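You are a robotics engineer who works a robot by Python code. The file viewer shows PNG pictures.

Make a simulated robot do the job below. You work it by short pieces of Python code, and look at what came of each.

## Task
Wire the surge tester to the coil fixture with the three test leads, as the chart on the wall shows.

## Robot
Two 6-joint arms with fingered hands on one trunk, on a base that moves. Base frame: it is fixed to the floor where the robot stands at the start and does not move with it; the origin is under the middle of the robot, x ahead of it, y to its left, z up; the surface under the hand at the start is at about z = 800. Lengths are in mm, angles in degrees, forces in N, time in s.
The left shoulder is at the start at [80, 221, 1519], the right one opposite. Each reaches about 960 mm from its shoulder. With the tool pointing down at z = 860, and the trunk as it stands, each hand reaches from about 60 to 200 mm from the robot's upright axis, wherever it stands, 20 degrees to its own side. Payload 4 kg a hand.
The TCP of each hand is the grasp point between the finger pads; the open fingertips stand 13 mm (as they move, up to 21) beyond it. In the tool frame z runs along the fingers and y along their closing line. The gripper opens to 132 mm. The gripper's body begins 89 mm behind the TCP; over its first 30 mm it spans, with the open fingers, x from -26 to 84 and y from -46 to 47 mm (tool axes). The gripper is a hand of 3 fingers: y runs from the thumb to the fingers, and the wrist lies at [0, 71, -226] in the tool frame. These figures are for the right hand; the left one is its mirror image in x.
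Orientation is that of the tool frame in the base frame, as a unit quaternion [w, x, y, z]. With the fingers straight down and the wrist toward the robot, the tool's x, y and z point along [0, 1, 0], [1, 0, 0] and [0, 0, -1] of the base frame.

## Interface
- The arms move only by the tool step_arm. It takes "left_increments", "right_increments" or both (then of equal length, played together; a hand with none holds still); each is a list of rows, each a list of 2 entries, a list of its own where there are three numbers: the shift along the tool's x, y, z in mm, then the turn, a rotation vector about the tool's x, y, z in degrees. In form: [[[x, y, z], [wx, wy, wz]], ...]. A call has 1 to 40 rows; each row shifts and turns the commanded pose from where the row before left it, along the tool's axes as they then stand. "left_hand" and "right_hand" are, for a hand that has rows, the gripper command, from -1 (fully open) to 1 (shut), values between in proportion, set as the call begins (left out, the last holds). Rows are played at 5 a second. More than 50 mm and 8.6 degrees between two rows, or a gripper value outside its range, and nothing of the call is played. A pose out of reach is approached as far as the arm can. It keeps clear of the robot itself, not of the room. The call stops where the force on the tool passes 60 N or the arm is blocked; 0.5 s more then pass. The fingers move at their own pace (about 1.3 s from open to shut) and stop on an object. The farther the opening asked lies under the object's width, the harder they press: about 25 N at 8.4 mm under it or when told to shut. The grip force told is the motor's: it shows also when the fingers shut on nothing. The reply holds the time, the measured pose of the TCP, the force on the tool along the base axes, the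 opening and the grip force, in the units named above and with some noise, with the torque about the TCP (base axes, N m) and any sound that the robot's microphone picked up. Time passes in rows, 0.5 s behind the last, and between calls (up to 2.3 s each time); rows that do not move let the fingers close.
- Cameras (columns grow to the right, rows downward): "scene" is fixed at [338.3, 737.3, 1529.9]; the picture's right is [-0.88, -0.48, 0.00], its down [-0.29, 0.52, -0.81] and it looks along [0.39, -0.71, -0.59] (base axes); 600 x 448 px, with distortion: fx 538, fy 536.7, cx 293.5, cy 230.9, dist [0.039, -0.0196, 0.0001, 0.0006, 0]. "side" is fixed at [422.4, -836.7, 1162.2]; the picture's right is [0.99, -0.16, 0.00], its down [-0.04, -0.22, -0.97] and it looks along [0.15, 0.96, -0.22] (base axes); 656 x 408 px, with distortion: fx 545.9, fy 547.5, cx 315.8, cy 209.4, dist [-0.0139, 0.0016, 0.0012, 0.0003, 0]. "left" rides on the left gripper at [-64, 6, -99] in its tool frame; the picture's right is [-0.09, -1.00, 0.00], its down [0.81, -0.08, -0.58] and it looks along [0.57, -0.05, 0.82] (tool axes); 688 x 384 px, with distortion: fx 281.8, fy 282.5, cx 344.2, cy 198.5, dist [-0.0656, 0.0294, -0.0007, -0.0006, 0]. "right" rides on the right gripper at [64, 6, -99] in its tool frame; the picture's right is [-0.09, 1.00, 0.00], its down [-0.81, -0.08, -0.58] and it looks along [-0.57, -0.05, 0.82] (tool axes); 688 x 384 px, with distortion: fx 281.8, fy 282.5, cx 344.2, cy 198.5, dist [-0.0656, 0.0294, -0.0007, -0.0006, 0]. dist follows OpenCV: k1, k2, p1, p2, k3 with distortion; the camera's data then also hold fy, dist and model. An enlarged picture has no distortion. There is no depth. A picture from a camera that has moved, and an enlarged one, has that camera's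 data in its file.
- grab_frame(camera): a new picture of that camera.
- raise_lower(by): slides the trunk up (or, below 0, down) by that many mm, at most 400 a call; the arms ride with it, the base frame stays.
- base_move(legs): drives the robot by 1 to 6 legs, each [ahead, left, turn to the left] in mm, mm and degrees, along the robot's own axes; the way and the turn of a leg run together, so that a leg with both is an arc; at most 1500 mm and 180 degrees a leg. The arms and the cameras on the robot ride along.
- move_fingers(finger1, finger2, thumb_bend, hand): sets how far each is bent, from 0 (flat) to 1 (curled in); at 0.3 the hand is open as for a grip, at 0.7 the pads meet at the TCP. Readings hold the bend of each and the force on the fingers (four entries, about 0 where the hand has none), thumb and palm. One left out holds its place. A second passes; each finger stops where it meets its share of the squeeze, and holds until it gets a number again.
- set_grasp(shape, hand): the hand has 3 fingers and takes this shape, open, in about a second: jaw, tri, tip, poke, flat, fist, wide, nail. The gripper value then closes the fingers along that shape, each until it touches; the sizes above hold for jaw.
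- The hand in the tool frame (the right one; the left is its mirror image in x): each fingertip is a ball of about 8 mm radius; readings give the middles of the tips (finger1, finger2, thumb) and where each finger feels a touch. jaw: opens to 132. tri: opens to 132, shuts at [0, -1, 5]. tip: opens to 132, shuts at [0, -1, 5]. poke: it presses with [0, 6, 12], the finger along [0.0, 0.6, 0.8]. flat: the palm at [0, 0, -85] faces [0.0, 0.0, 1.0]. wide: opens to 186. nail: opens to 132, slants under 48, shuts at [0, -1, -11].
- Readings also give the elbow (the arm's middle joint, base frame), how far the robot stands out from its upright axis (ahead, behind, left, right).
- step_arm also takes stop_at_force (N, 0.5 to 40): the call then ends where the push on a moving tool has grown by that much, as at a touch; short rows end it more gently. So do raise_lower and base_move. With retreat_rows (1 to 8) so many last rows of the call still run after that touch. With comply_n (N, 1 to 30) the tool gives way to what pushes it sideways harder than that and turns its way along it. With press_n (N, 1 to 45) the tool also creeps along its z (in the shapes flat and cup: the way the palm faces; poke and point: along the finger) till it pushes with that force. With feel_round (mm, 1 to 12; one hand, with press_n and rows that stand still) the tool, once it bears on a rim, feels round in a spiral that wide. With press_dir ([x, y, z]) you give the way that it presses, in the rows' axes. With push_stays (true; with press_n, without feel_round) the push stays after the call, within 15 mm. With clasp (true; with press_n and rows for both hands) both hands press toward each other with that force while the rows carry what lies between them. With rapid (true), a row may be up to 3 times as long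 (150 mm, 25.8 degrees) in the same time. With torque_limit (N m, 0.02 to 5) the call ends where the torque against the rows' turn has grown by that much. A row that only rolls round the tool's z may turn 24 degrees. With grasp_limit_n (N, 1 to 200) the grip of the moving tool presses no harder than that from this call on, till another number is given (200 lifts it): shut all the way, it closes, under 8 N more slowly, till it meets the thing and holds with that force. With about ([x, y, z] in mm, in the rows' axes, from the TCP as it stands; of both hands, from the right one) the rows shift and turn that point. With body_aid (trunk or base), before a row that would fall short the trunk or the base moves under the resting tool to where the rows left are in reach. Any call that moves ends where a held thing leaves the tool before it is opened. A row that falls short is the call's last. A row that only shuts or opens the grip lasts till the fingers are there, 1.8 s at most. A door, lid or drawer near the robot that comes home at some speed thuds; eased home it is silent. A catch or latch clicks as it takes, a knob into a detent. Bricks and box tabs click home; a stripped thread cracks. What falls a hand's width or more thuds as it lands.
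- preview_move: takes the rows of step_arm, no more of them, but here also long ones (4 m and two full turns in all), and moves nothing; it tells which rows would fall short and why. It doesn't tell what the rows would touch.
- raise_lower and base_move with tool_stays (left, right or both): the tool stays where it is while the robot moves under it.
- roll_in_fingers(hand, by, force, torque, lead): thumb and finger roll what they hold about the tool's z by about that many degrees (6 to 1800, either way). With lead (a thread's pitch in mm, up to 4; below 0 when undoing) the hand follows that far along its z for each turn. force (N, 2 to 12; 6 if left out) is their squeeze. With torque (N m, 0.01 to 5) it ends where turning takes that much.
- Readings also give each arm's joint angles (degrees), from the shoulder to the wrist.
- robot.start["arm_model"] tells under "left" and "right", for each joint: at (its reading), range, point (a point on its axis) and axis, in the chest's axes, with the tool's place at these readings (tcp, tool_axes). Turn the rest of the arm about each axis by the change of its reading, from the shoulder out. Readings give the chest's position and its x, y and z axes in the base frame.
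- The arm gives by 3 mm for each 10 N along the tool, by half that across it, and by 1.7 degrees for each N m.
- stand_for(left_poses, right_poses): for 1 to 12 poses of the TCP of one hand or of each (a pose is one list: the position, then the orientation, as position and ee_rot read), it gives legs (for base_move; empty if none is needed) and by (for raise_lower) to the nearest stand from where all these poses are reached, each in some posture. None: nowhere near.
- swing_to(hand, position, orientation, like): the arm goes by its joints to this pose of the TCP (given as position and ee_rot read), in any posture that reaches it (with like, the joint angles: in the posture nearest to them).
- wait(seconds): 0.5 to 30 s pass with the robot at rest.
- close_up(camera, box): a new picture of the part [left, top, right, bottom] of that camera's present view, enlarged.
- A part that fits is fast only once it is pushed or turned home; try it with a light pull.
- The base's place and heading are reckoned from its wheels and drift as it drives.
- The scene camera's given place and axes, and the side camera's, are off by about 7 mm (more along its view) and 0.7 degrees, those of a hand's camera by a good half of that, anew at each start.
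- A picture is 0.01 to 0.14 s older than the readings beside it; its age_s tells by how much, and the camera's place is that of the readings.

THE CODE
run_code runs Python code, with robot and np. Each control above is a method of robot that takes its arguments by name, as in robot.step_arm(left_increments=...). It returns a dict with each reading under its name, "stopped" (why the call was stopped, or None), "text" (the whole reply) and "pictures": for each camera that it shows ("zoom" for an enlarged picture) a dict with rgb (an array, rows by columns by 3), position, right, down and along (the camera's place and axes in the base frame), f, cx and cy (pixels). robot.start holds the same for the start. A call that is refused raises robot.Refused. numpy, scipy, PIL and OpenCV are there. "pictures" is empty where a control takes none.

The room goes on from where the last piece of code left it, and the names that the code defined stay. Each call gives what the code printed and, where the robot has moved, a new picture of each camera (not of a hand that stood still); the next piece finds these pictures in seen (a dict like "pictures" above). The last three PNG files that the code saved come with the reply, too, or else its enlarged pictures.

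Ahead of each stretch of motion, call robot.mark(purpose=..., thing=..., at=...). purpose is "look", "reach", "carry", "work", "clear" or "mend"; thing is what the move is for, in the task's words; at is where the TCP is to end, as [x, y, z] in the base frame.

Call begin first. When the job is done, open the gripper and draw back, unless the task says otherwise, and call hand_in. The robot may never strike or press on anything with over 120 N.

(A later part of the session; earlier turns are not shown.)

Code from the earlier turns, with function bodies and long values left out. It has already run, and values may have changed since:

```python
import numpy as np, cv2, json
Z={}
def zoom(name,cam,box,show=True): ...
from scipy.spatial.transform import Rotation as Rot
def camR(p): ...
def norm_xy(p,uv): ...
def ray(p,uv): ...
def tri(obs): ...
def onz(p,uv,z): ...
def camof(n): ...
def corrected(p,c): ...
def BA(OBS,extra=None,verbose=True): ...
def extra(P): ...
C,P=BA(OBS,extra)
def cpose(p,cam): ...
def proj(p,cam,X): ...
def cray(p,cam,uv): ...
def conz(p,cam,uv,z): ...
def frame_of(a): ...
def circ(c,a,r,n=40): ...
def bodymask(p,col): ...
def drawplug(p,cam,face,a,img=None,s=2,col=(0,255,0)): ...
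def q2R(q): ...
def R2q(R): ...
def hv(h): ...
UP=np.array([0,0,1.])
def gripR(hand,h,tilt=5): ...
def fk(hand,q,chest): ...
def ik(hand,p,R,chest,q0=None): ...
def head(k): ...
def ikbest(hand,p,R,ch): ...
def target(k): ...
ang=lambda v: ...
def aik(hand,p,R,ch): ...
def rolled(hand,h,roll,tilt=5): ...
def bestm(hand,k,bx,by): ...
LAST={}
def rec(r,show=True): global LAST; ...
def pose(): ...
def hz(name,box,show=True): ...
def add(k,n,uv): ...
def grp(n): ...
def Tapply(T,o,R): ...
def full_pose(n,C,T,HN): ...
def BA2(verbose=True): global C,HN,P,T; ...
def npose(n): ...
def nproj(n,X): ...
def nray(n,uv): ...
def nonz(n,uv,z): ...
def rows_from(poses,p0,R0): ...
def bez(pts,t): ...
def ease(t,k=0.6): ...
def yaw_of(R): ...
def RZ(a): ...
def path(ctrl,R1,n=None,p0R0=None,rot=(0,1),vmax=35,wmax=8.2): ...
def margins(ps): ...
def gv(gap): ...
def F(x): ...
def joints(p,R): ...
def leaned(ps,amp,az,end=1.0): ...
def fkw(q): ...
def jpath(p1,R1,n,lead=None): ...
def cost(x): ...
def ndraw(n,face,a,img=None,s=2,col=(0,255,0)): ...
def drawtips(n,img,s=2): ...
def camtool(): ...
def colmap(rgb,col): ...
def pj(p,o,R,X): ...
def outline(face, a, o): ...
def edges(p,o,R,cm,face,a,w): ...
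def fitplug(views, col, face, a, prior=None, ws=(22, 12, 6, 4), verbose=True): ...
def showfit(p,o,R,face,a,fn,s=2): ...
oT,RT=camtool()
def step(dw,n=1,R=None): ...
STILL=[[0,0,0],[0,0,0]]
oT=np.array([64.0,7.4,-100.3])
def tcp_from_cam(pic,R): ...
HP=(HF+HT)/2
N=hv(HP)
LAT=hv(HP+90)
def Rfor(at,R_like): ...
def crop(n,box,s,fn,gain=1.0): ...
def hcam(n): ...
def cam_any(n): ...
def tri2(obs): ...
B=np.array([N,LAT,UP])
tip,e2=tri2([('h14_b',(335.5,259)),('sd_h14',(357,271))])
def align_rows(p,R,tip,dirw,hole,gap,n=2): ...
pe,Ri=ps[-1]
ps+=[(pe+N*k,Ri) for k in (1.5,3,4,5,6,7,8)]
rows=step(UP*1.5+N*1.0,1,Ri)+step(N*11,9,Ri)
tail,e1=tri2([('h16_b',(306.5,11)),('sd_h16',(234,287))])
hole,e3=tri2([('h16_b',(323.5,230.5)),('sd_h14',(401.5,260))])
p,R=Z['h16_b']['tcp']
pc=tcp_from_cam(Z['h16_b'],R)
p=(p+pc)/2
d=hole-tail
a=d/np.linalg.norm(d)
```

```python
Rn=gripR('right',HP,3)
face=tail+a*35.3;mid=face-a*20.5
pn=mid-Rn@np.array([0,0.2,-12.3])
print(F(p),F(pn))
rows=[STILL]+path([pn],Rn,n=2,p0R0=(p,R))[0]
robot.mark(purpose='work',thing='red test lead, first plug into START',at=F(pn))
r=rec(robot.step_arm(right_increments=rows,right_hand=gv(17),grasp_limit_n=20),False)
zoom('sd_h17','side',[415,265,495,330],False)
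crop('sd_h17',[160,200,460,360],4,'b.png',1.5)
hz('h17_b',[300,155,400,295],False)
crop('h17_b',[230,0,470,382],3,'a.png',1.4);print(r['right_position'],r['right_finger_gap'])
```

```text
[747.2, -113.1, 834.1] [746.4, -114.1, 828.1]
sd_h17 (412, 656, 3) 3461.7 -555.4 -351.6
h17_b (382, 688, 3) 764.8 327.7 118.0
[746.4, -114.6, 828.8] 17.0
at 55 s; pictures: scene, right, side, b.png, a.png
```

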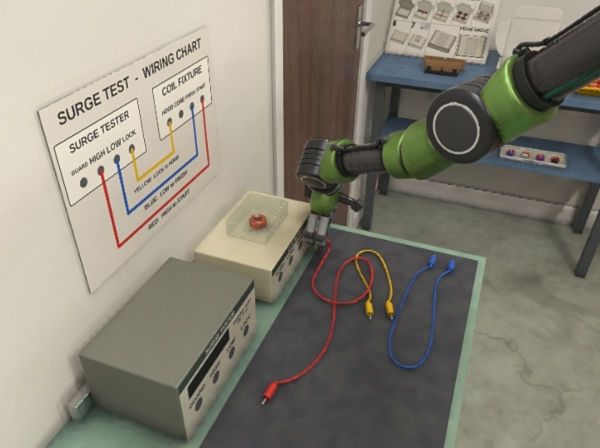

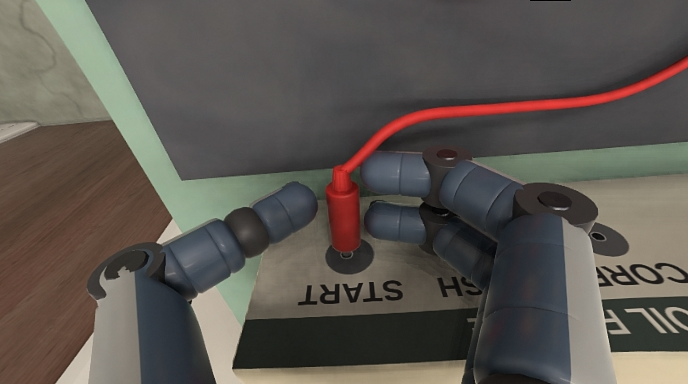

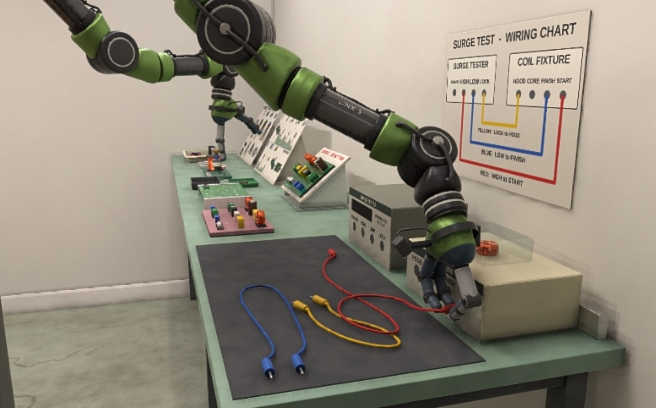

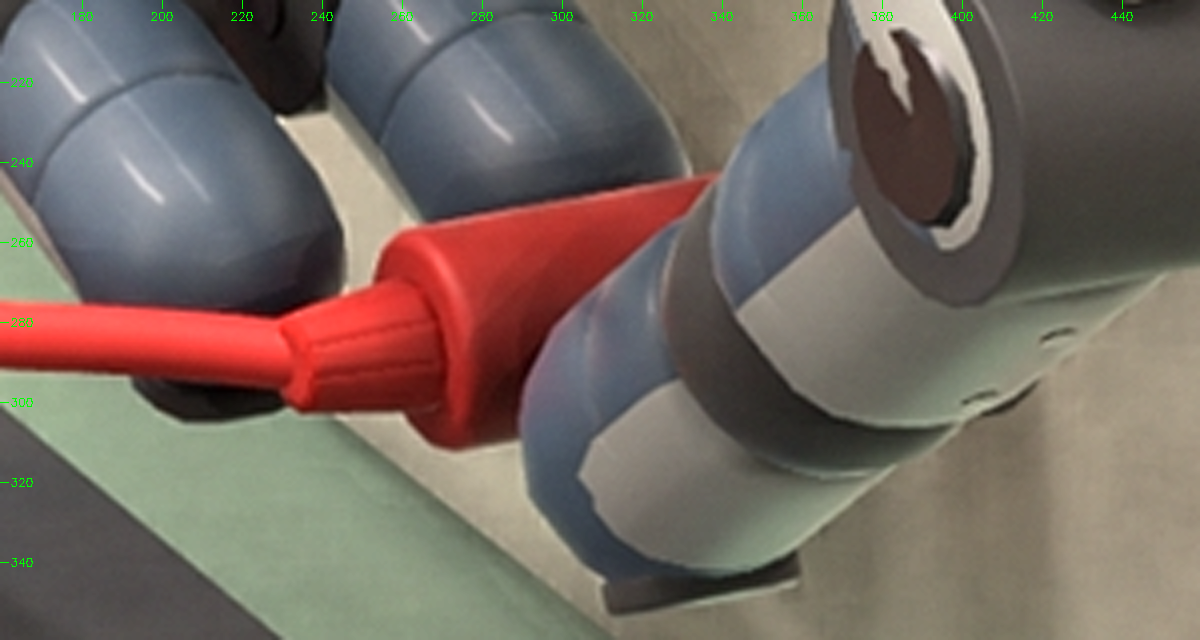

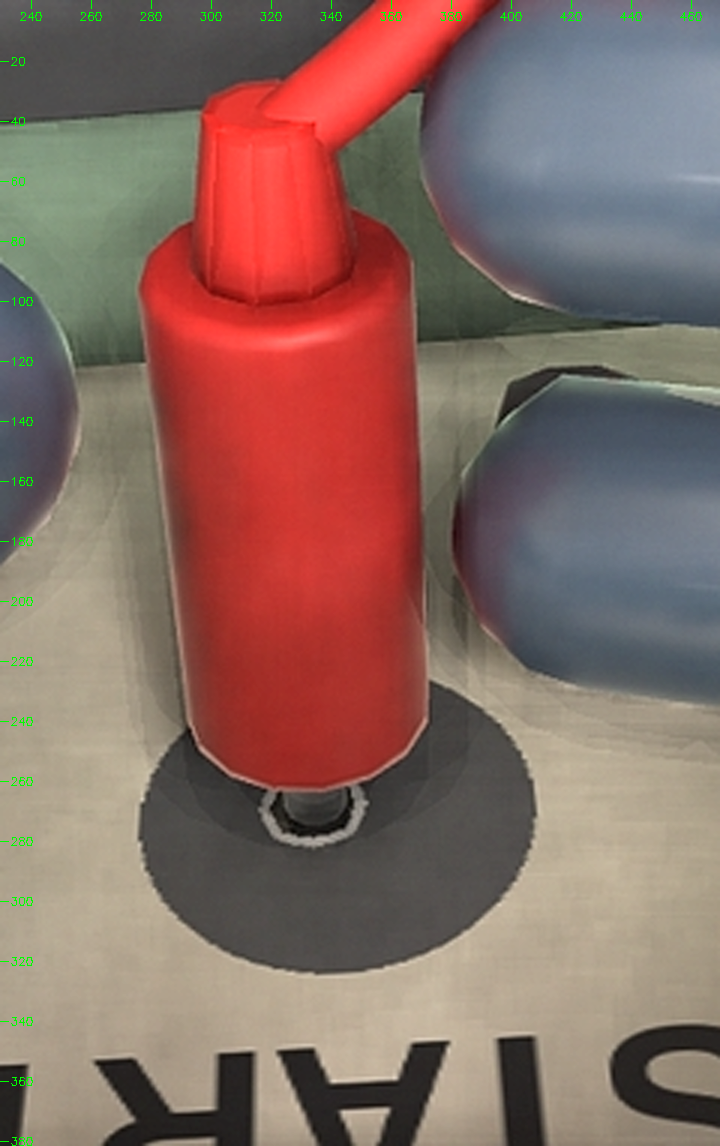

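```python
ft,at=fitplug([(Z['h17_b'],oT,RT,None)],'R',[-21,0.5,-11.5],np.array([-.999,0,0.0]),prior=lambda f,b:[((Rn@b)[2]-0.065)/0.01],ws=(12,8,5,3))
tail,e1=tri2([('h17_b',(315.5,35)),('sd_h17',(233,290))]);p,R=Z['h17_b']['tcp'];p=(p+tcp_from_cam(Z['h17_b'],R))/2;print(R.T@(tail-p))
r=rec(robot.step_arm(right_increments=[STILL]*2,right_hand=1,grasp_limit_n=20))
hz('h18_b',[300,155,400,295],False)
crop('h18_b',[230,0,470,382],3,'a.png',1.4)
zoom('sd_h18','side',[415,265,495,330],False)
crop('sd_h18',[160,200,460,360],4,'b.png',1.5)
```

```text
fit [-21.55, 0.48, -11.65] [-0.982, -0.015, -0.186] n [75] med 0.6
[ 14.8   1.3 -10.9]
time : 56.1
right_position : [745.9, -114.1, 829.0]
right_ee_rot : [0.025, -0.073, 0.997, 0.001]
right_contact_force : [0.7, -0.8, -0.4]
right_wrist_torque : [0.04, -0.02, -0.06]
right_finger_gap : 7.9
right_grip_force : 20.0
right_bend : [0.74, 0.73, 0.52]
right_finger forces : [0.1, 0.7, 0.0, 0.0, 4.6, 0.0]
right_fingertips : [[11.8, 8.4, -9.0], [-11.7, 12.1, -11.0], [-0.3, -15.8, -12.2]]
right_joint angles : [55.3, 36.4, 0.0, 27.9, -45.6, -51.7, -89.7]
chest position : [7.4, 246.0, 1518.1]
stopped : None
  > right joints allow a turn about the tool's z of: [0.0, -50.0]
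right_mean force : [0.55, 0.04, 0.34]
right_touch : [None, [-12.1, 5.2, -10.9], [0.0, -8.4, -11.1]]
h18_b (382, 688, 3) 764.8 327.7 118.0
sd_h18 (412, 656, 3) 3461.7 -555.4 -351.6
at 56 s; pictures: scene, right, side, a.png, b.png
```

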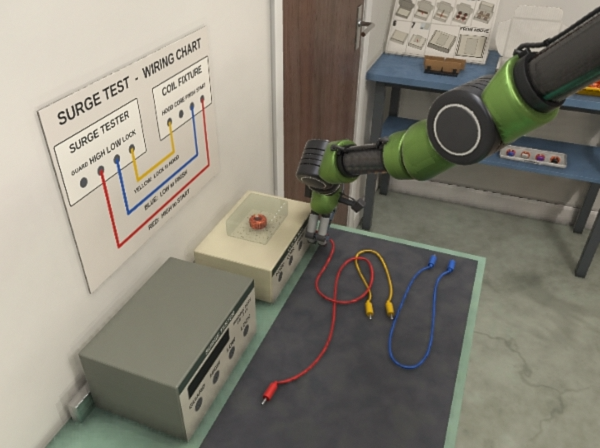

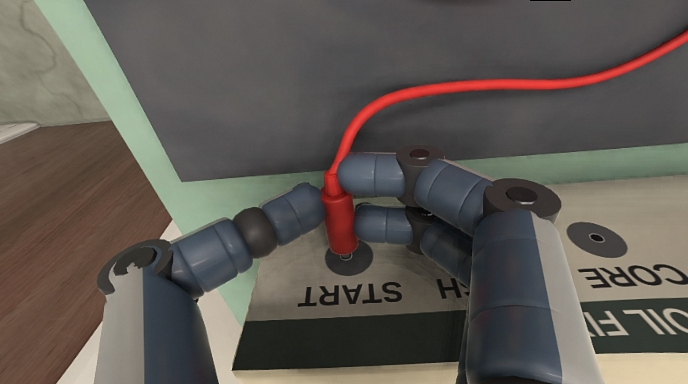

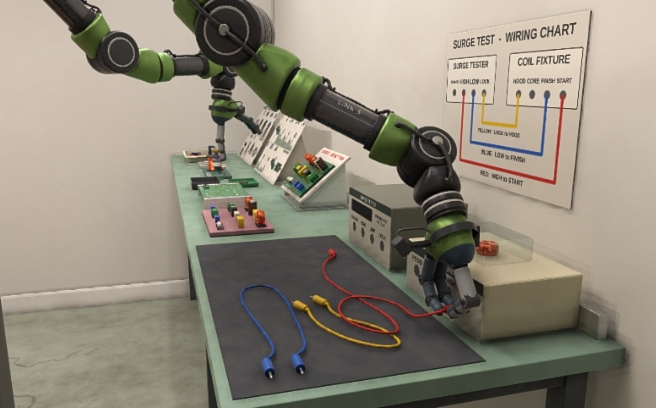

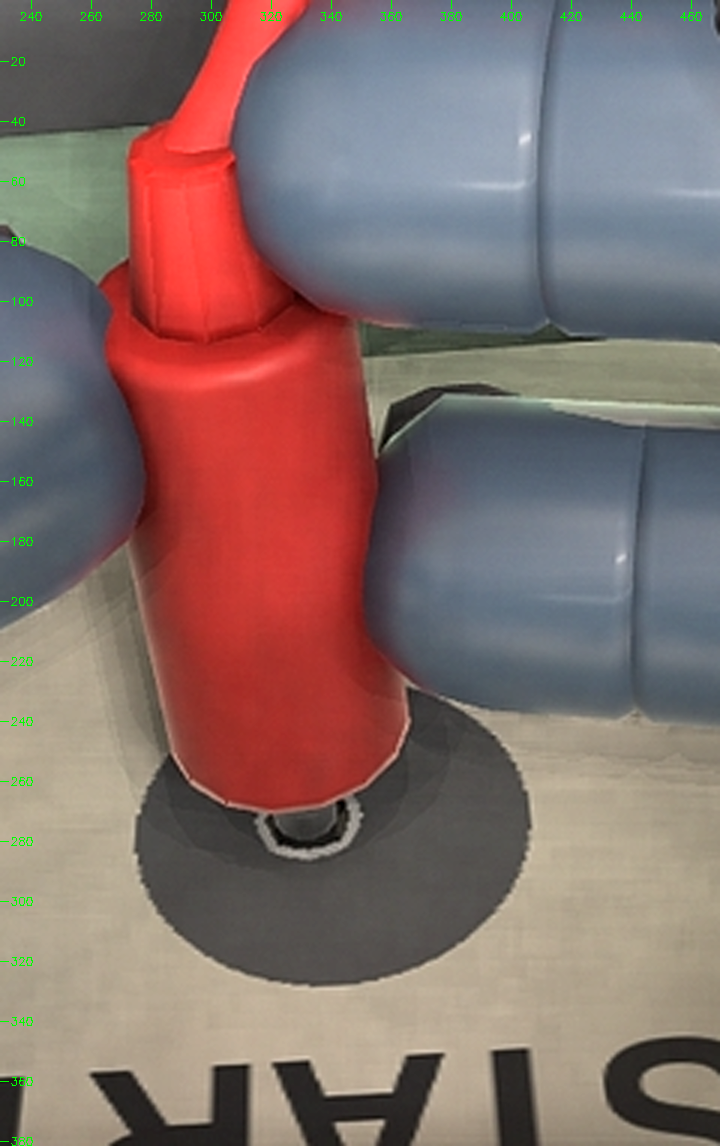

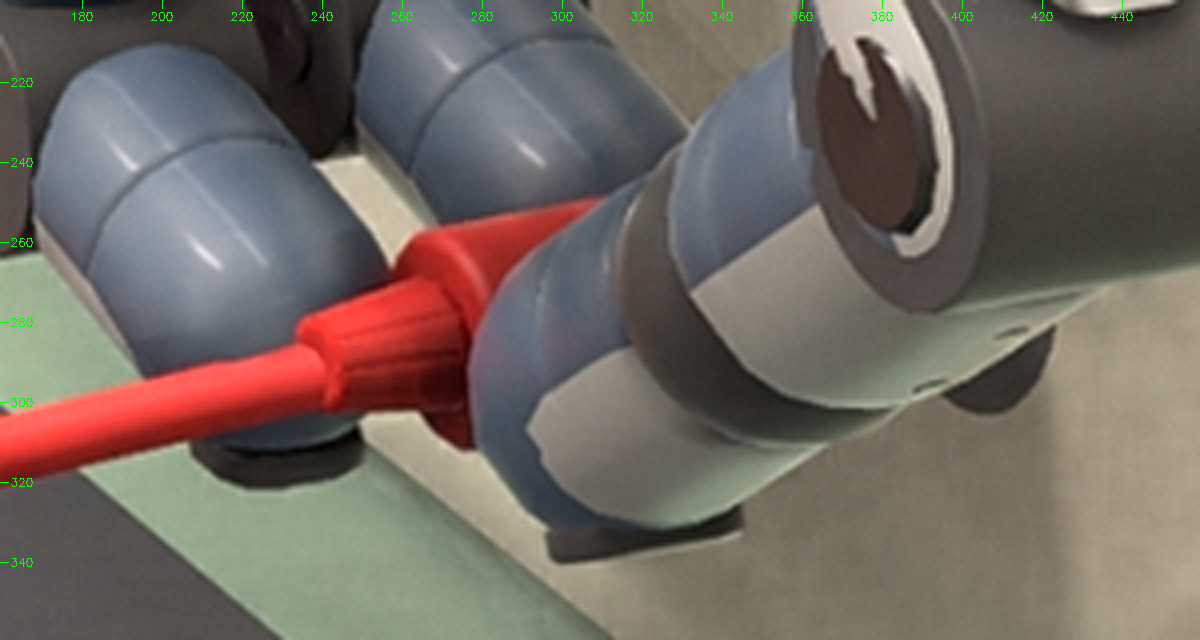

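```python
rows=step(LAT*2.4+UP*1.2+N*0.5,1,Rn)+step(N*11,9,Rn)
robot.mark(purpose='work',thing='red test lead, first plug into START',at=F(pose()[0]+N*7))
r=rec(robot.step_arm(right_increments=rows,stop_at_force=18))
hz('h19_b',[300,155,400,295],False)
crop('h19_b',[230,0,470,382],3,'a.png',1.4)
zoom('sd_h19','side',[415,265,495,330],False)
crop('sd_h19',[160,200,460,360],4,'b.png',1.5)
zoom('sc_h19','scene',[280,195,360,270])
```

```text
time : 58.8
right_position : [748.0, -112.4, 827.6]
right_ee_rot : [0.023, -0.07, 0.997, 0.002]
right_contact_force : [-15.4, -4.5, 2.7]
right_wrist_torque : [0.05, -0.2, -0.09]
right_finger_gap : 7.1
right_grip_force : 19.9
right_bend : [0.75, 0.74, 0.53]
right_finger forces : [5.7, 8.1, 0.1, 0.0, 22.3, 0.0]
right_fingertips : [[11.7, 7.9, -10.1], [-12.3, 11.6, -11.6], [0.3, -12.5, -13.3]]
right_joint angles : [54.8, 41.9, 0.0, 16.6, -49.0, -48.6, -84.0]
chest position : [4.9, 245.2, 1519.0]
stopped : None
  > right joints allow a turn about the tool's z of: [0.0, -50.0]
right_touch : [[9.8, 2.8, -10.3], [-10.8, 4.5, -12.0], [0.5, -7.7, -13.7]]
h19_b (382, 688, 3) 764.8 327.7 118.0
sd_h19 (412, 656, 3) 3461.7 -555.4 -351.6
sc_h19 (447, 600, 3) 3197.7 142.6 213.7
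at 59 s; pictures: scene, right, side, a.png, b.png, sc_h19.png
```

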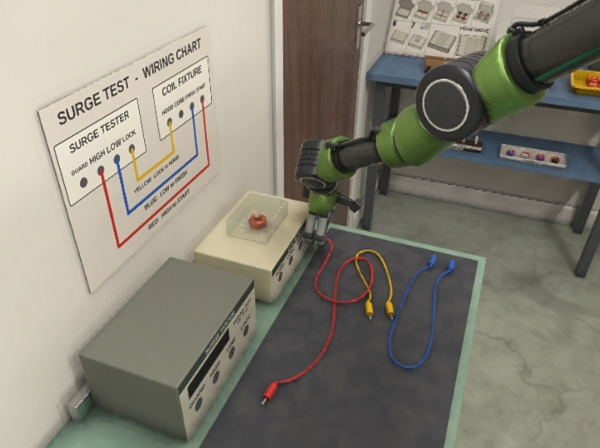

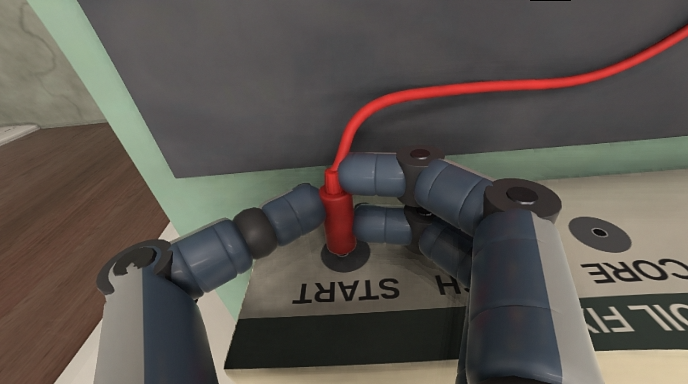

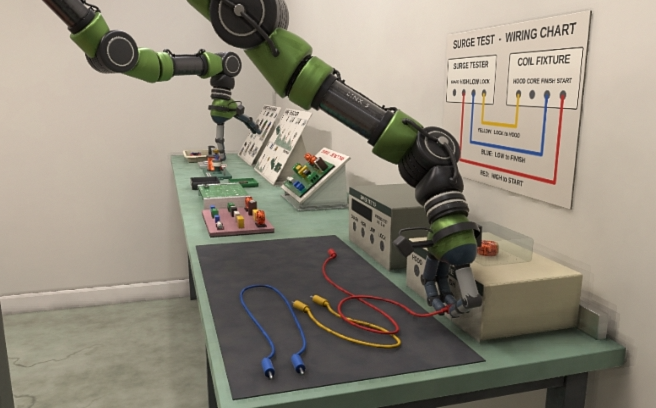

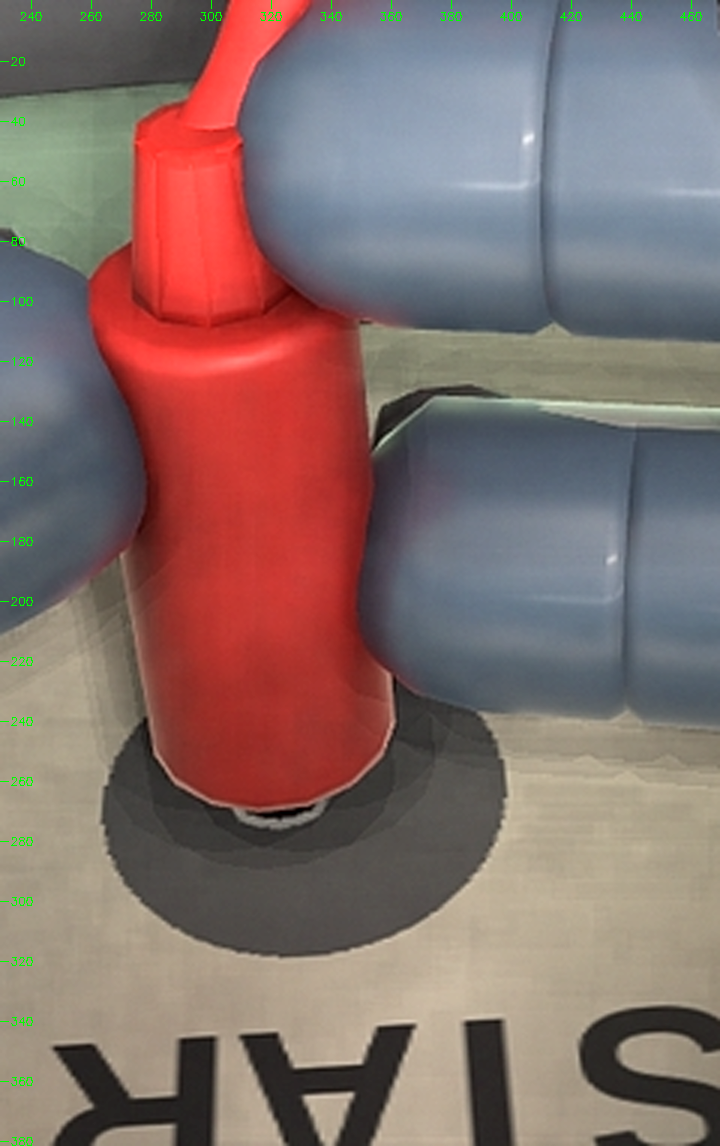

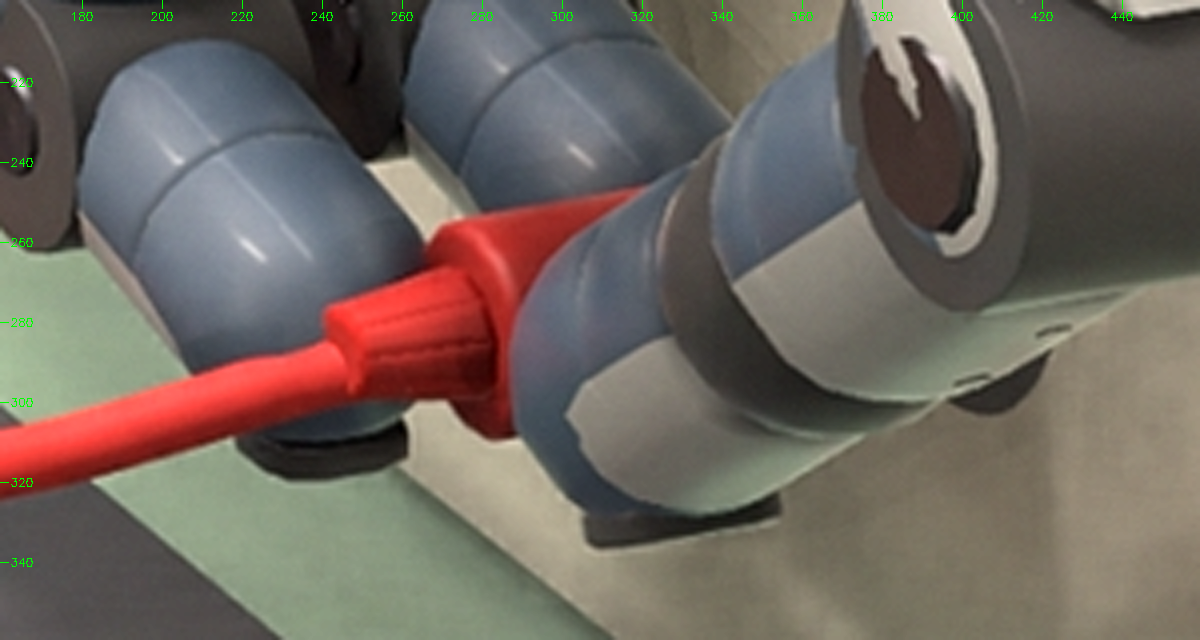

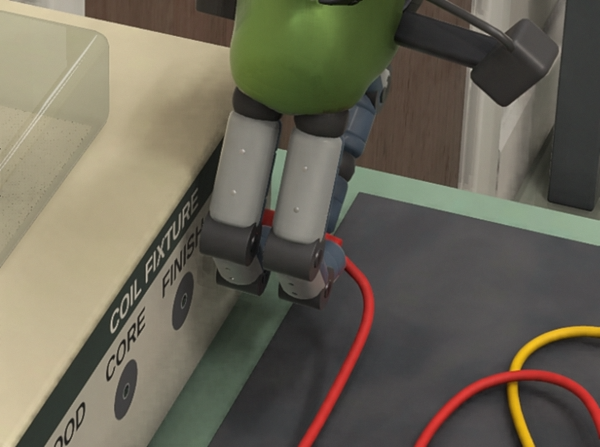

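```python
ch0=np.array(LAST['chest position']);A=np.array(LAST['chest axes']).T
for dz in [0,-20,-30,-40,-50,-60]:
    out=[]
    for k in ['R1','Y1','Y2','B1','B2','HIGH','LOW','LOCK','HOOD','FINISH','START']:
        if len(k)==2: hh=head(k);p=P[k+'tip']-hv(hh)*35;p[2]=801
        else: hh=HP;p=P[k]-N*12;p[2]=829
        q,m=aik('right',A.T@(p-np.array([7,246,1518+dz-6])),A.T@gripR('right',hh,3),np.zeros(3))
        out.append('%s %d(%d,%d)'%(k,m,q[3],q[5]) if q is not None else k+' out')
    print(dz,out)
print(joints(np.array([746.4,-114.6,828.8])+6*UP,Rn)[0],'real 55.3 36.4 27.9 -45.6 -51.7 -89.7')
```

```text
0 ['R1 16(72,-38)', 'Y1 41(79,-59)', 'Y2 38(82,-63)', 'B1 14(52,-100)', 'B2 14(60,-100)', 'HIGH 4(26,-80)', 'LOW 12(38,-81)', 'LOCK 16(44,-79)', 'HOOD 17(45,-69)', 'FINISH 8(31,-57)', 'START out']
-20 ['R1 15(76,-41)', 'Y1 44(83,-62)', 'Y2 38(86,-66)', 'B1 10(58,-104)', 'B2 10(66,-104)', 'HIGH 12(37,-86)', 'LOW 18(46,-85)', 'LOCK 21(50,-83)', 'HOOD 22(52,-72)', 'FINISH 15(41,-62)', 'START 5(28,-54)']
-30 ['R1 14(79,-43)', 'Y1 44(85,-63)', 'Y2 38(88,-67)', 'B1 9(61,-105)', 'B2 8(68,-106)', 'HIGH 15(42,-88)', 'LOW 20(49,-87)', 'LOCK 23(53,-85)', 'HOOD 24(55,-74)', 'FINISH 17(45,-64)', 'START 9(34,-57)']
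-40 ['R1 14(81,-45)', 'Y1 44(87,-65)', 'Y2 38(90,-69)', 'B1 7(64,-107)', 'B2 7(70,-107)', 'HIGH 17(45,-90)', 'LOW 22(52,-89)', 'LOCK 25(56,-86)', 'HOOD 26(57,-76)', 'FINISH 19(48,-66)', 'START 13(38,-59)']
-50 ['R1 13(83,-46)', 'Y1 44(89,-66)', 'Y2 38(92,-70)', 'B1 5(66,-109)', 'B2 5(73,-109)', 'HIGH 20(48,-92)', 'LOW 23(55,-91)', 'LOCK 26(59,-88)', 'HOOD 28(60,-77)', 'FINISH 21(51,-67)', 'START 15(42,-61)']
-60 ['R1 13(85,-48)', 'Y1 44(91,-68)', 'Y2 38(94,-71)', 'B1 3(68,-111)', 'B2 4(75,-110)', 'HIGH 20(51,-94)', 'LOW 22(57,-92)', 'LOCK 25(61,-89)', 'HOOD 29(62,-79)', 'FINISH 23(54,-69)', 'START 18(45,-63)']
[ 54.7  38.4   0.   24.2 -46.3 -51.2 -88. ] real 55.3 36.4 27.9 -45.6 -51.7 -89.7
at 59 s; pictures: none, as the robot has not moved
```

```python
robot.mark(purpose='mend',thing='red test lead, first plug into START',at=[748,-112.5,829])
r=rec(robot.step_arm(right_increments=step(-N*8,2,Rn)),False);print(r['right_position'],r['right_contact_force'],r['right_finger forces'],r['right_joint angles'])
r=rec(robot.step_arm(right_increments=[STILL],right_hand=gv(20)),False);print(r['right_position'],r['right_contact_force'])
r=rec(robot.raise_lower(by=-30,tool_stays='right'))
hz('h20_b',[300,155,400,295],False)
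crop('h20_b',[230,0,470,382],3,'a.png',1.4)
zoom('sd_h20','side',[415,265,495,330],False)
crop('sd_h20',[160,200,460,360],4,'b.png',1.5)
```

```text
[748.1, -112.2, 829.4] [-2.2, -3.8, -1.2] [5.2, 6.7, 0.0, 0.0, 21.5, 0.1] [55.0, 37.1, 0.0, 26.7, -45.8, -51.7, -89.0]
[748.2, -112.6, 829.5] [0.0, 0.6, -1.0]
time : 63.3
right_position : [748.3, -112.3, 831.6]
right_ee_rot : [0.022, -0.072, 0.997, 0.001]
right_contact_force : [0.2, 0.2, -0.4]
right_wrist_torque : [-0.03, -0.03, -0.01]
right_finger_gap : 19.5
right_grip_force : 0.0
right_bend : [0.7, 0.7, 0.48]
right_finger forces : [0.1, 0.0, 0.1, 0.0, 0.0, 0.0]
right_fingertips : [[12.4, 17.6, -10.1], [-12.4, 17.7, -10.9], [0.8, -19.3, -12.4]]
right_joint angles : [54.9, 31.6, 0.0, 42.2, -41.0, -59.1, -97.4]
chest position : [7.2, 245.0, 1488.2]
stopped : None
h20_b (382, 688, 3) 764.8 327.7 118.0
sd_h20 (412, 656, 3) 3461.7 -555.4 -351.6
at 63 s; pictures: scene, right, left, side, a.png, b.png
```

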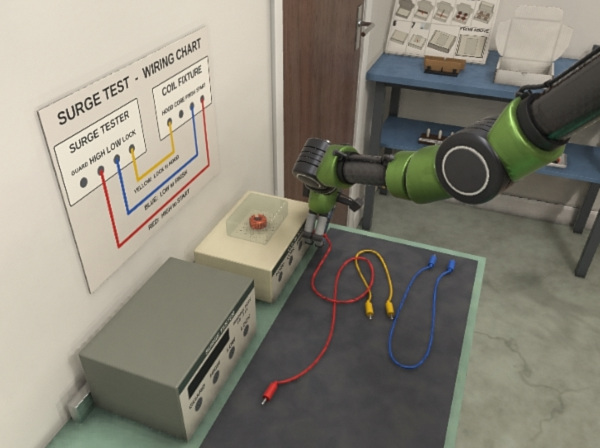

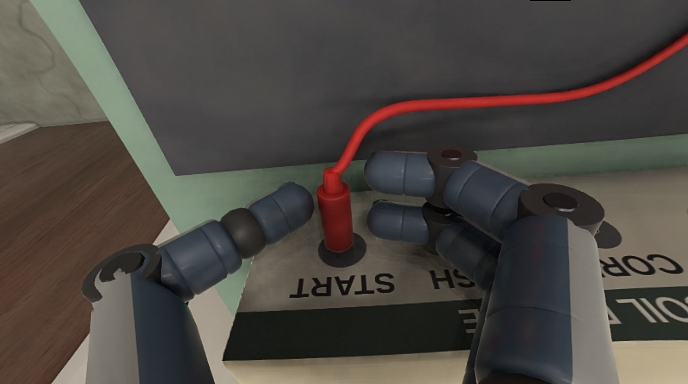

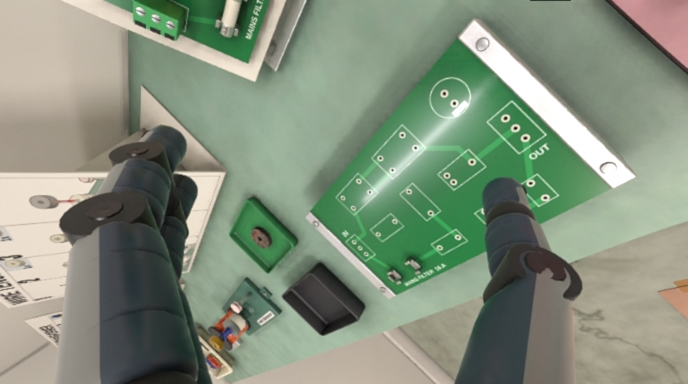

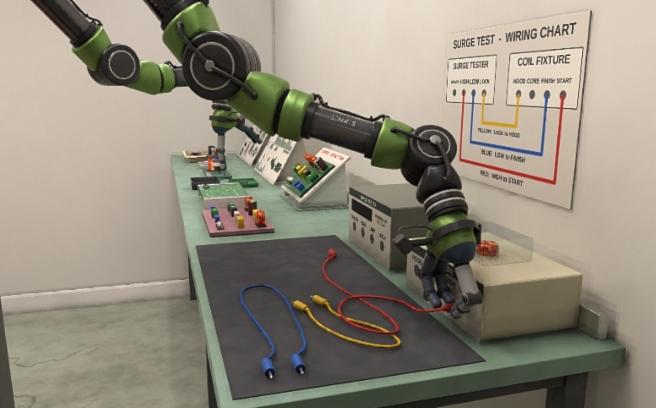

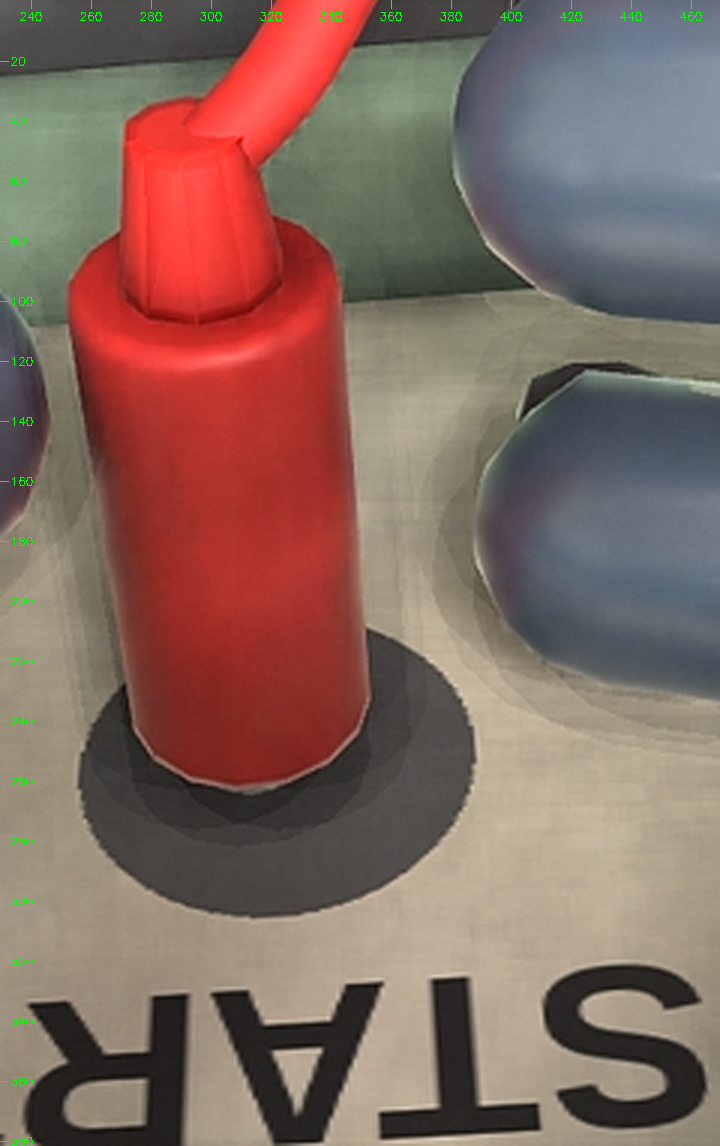

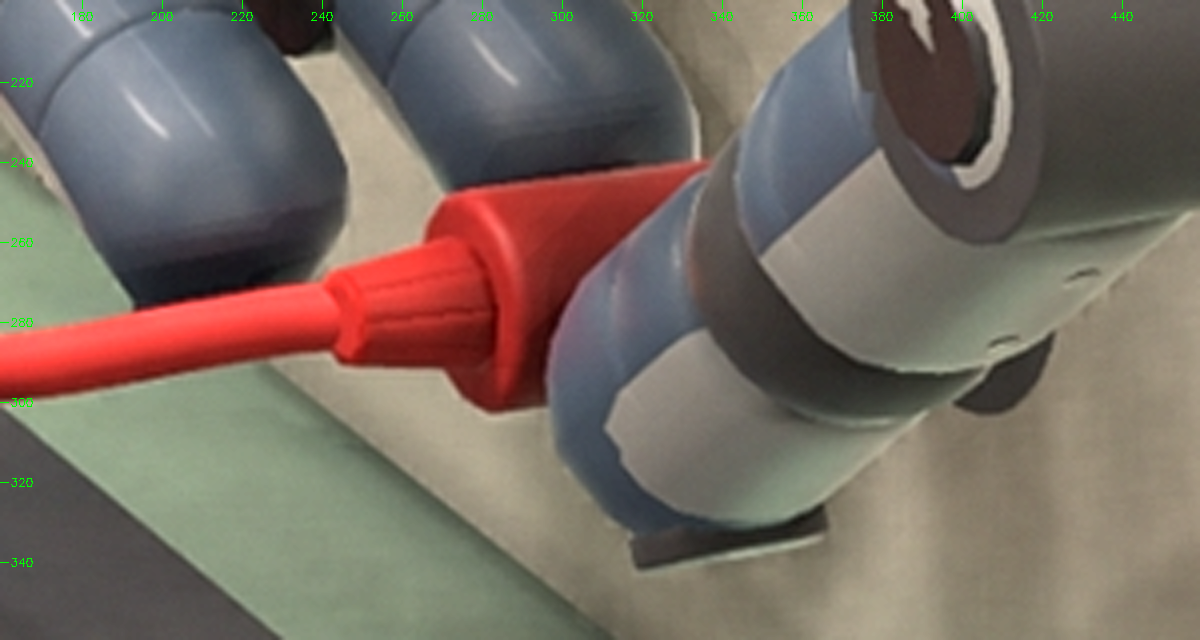

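```python
p,R=Z['h20_b']['tcp'];pc=tcp_from_cam(Z['h20_b'],R);print(p,pc);p=(p+pc)/2
tail,e1=tri2([('h20_b',(291,44)),('sd_h20',(246,279))])
hole,e3=tri2([('h20_b',(312.5,251)),('sd_h14',(401.5,260))])
d=hole-tail;print(tail,hole,e1,e3,np.linalg.norm(d),np.round(B@d/np.linalg.norm(d),3).tolist())
a=d/np.linalg.norm(d)
for nm,s in [('tail',0),('rear',9),('face',35.3)]: print(nm,R.T@(tail+a*s-p))
print('hole',R.T@(hole-p))
ft,at=fitplug([(Z['h20_b'],oT,RT,None)],'R',R.T@(tail+a*35.3-p),R.T@a,prior=lambda f,b:[((R@b)[2])/0.002],ws=(8,5,3))
showfit(Z['h20_b'],oT,RT,ft,at,'a.png');
```

```text
[ 748.3 -112.3  831.6] [ 749.4 -111.9  830.6]
[ 734.4 -116.2  842.1] [ 773.5 -111.9  843. ] [0.2 0.2] [0.1 0.1] 39.35612691818821 [0.999, -0.036, 0.022]
tail [ 14.4  -2.  -11.6]
rear [  5.4  -2.3 -11.4]
face [-20.9  -3.2 -10.9]
hole [-25.   -3.3 -10.8]
fit [-21.55, -2.81, -10.58] [-0.997, -0.01, -0.078] n [76] med 0.54
at 63 s; pictures: a.png
```

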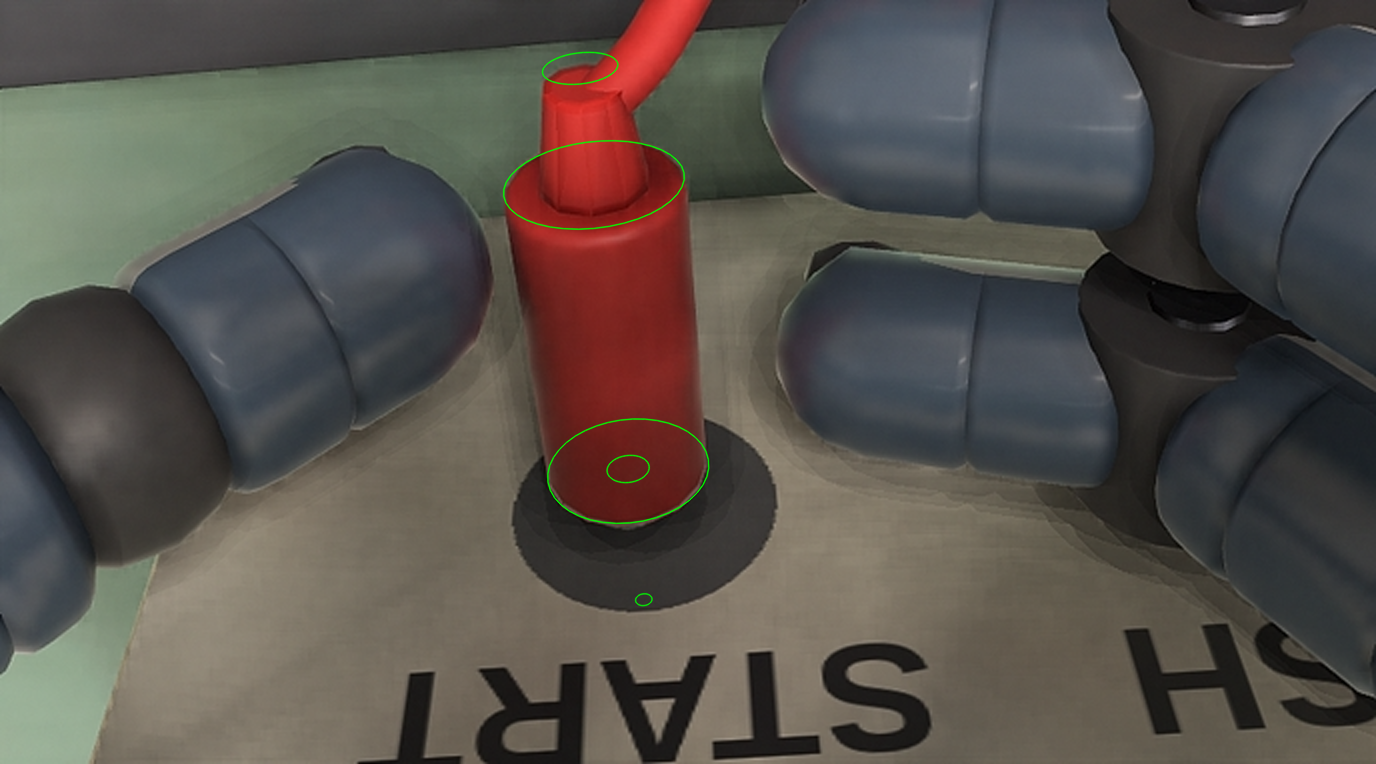

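```python
robot.mark(purpose='work',thing='red test lead, first plug into START',at=F(p+N*4.5-LAT*2.5-UP))
r=rec(robot.step_arm(right_increments=step(-LAT*2.6-UP*0.6+N*0.4,1,R)),False)
r=rec(robot.step_arm(right_increments=[STILL]*3,right_hand=1,grasp_limit_n=20),False);print(r['right_position'],r['right_contact_force'],r['right_finger forces'],r['right_fingertips'])
r=rec(robot.step_arm(right_increments=step(N*14,10,R),stop_at_force=25))
hz('h21_b',[300,155,400,295],False)
crop('h21_b',[230,0,470,382],3,'a.png',1.4)
zoom('sd_h21','side',[415,265,495,330],False)
crop('sd_h21',[160,200,460,360],4,'b.png',1.5)
zoom('sc_h21','scene',[280,195,360,270])
```

```text
[748.4, -115.1, 829.5] [-1.2, 0.1, -0.1] [4.0, 7.4, 0.0, 0.0, 16.8, 0.1] [[12.2, 8.0, -11.3], [-11.8, 12.5, -12.1], [-0.4, -13.1, -13.2]]
time : 67.9
right_position : [754.1, -112.9, 829.6]
right_ee_rot : [0.021, -0.07, 0.997, 0.003]
right_contact_force : [-16.8, -5.0, 2.8]
right_wrist_torque : [0.06, -0.2, -0.02]
right_finger_gap : 7.7
right_grip_force : 19.9
right_bend : [0.74, 0.73, 0.54]
right_finger forces : [8.9, 7.9, 0.0, 0.0, 20.7, 0.2]
right_fingertips : [[12.0, 8.1, -10.3], [-12.2, 11.5, -10.4], [-0.4, -12.1, -13.6]]
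right_joint angles : [54.7, 35.4, 0.0, 34.8, -42.4, -56.9, -94.5]
chest position : [4.8, 244.1, 1490.2]
stopped : None
  > right joints allow a turn about the tool's z of: [10.0, -50.0]
  > heard: snap
right_touch : [[9.1, 5.6, -11.8], [-11.8, 6.0, -11.8], [-0.7, -5.7, -13.8]]
h21_b (382, 688, 3) 764.8 327.7 118.0
sd_h21 (412, 656, 3) 3461.7 -555.4 -351.6
sc_h21 (447, 600, 3) 3197.7 142.6 213.7
at 68 s; pictures: scene, right, side, a.png, b.png, sc_h21.png
```

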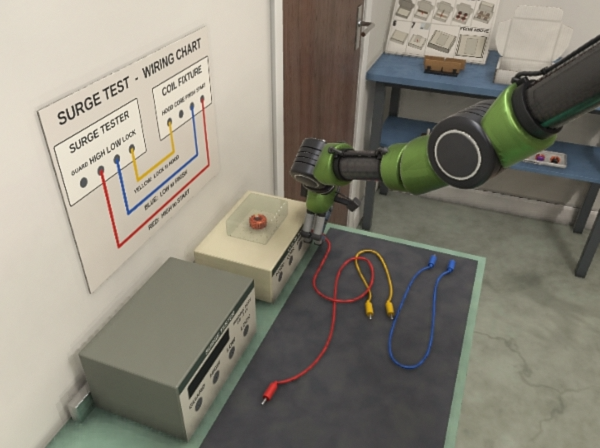

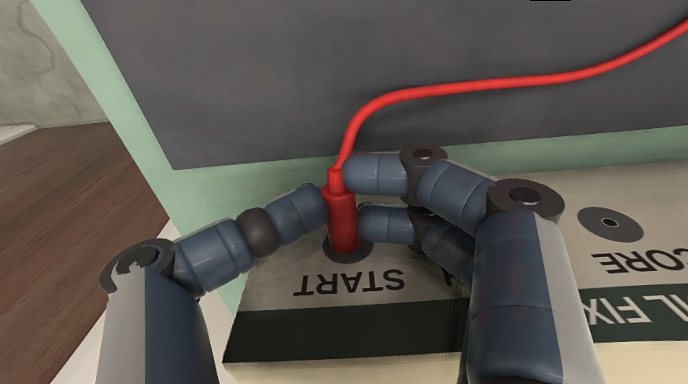

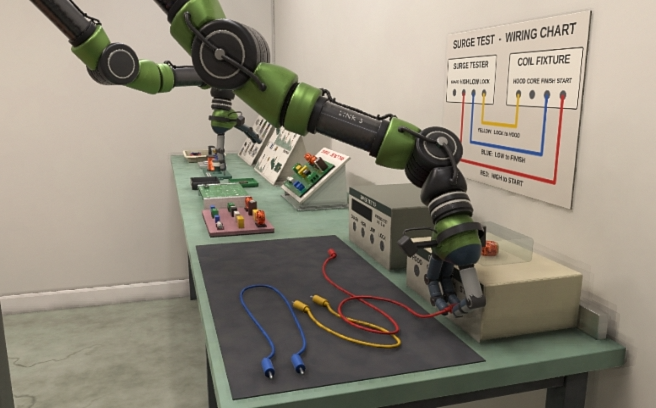

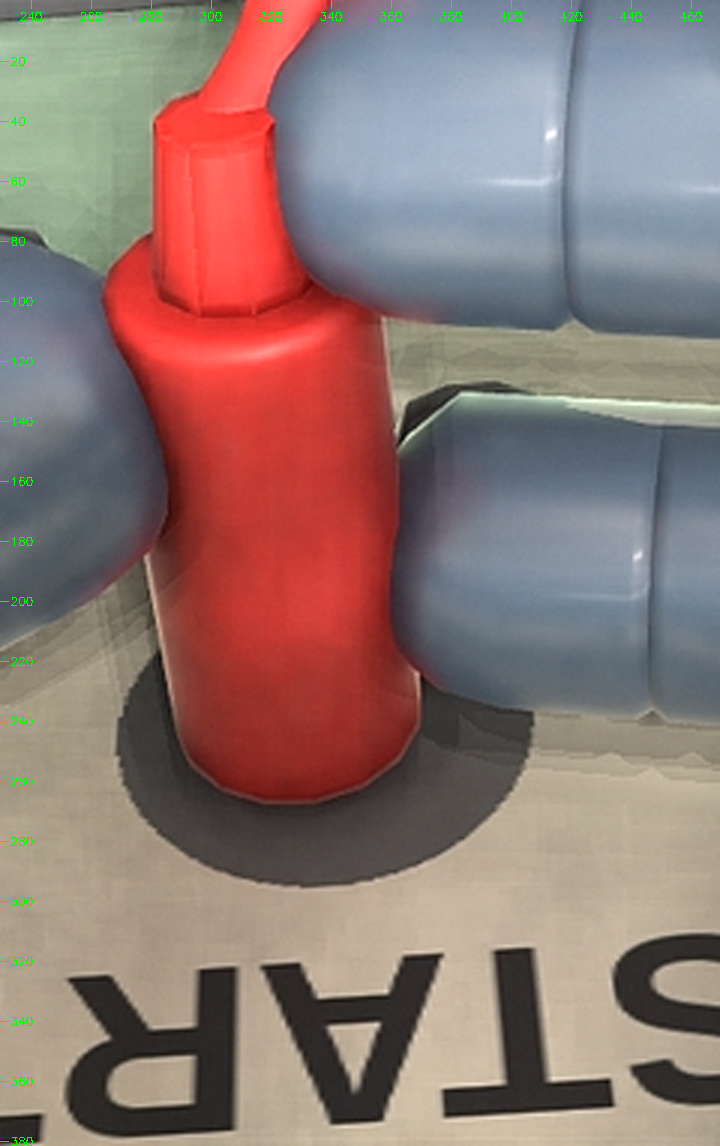

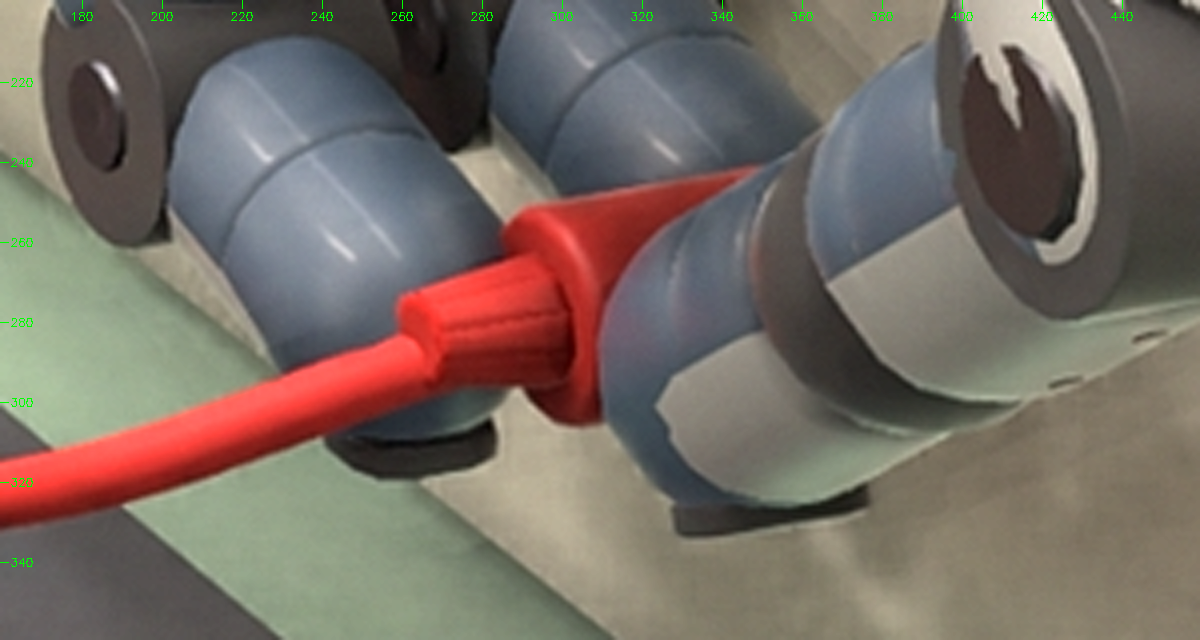

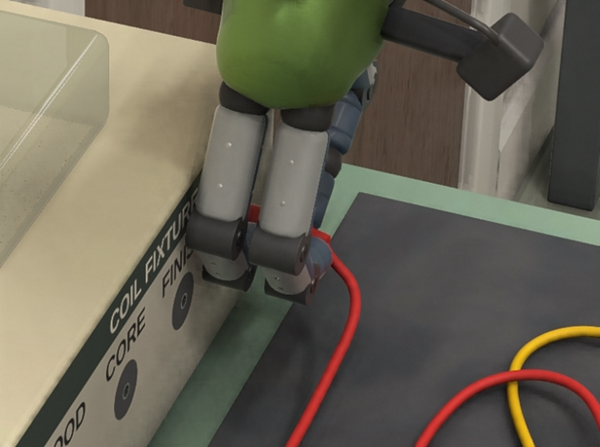

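```python
robot.mark(purpose='work',thing='red test lead, light pull at START',at=F(pose()[0]-N*0.5))
r=rec(robot.step_arm(right_increments=step(-N*10.3,3,R)+[STILL]*2))
hz('h22_b',[300,155,400,295],False)
crop('h22_b',[230,0,470,382],3,'a.png',1.4)
zoom('sd_h22','side',[415,265,495,330],False)
crop('sd_h22',[160,200,460,360],4,'b.png',1.5)
```

```text
time : 69.0
right_position : [752.3, -113.2, 829.4]
right_ee_rot : [0.023, -0.072, 0.997, 0.002]
right_contact_force : [0.4, -3.6, 0.4]
right_wrist_torque : [0.05, 0.0, -0.06]
right_finger_gap : 7.2
right_grip_force : 20.0
right_bend : [0.74, 0.73, 0.54]
right_finger forces : [6.3, 7.2, 0.0, 0.0, 20.2, 0.0]
right_fingertips : [[12.0, 8.1, -10.3], [-12.2, 11.5, -10.4], [-0.4, -12.1, -13.6]]
right_joint angles : [55.0, 33.2, 0.0, 39.2, -41.5, -58.1, -96.2]
chest position : [8.8, 245.2, 1489.9]
stopped : None
  > right joints allow a turn about the tool's z of: [20.0, -50.0]
right_mean force : [-0.42, -2.91, -0.27]
right_touch : [[10.2, 3.7, -12.3], [-10.9, 5.9, -11.4], [0.0, -6.4, -13.2]]
h22_b (382, 688, 3) 764.8 327.7 118.0
sd_h22 (412, 656, 3) 3461.7 -555.4 -351.6
at 69 s; pictures: scene, side, a.png, b.png
```

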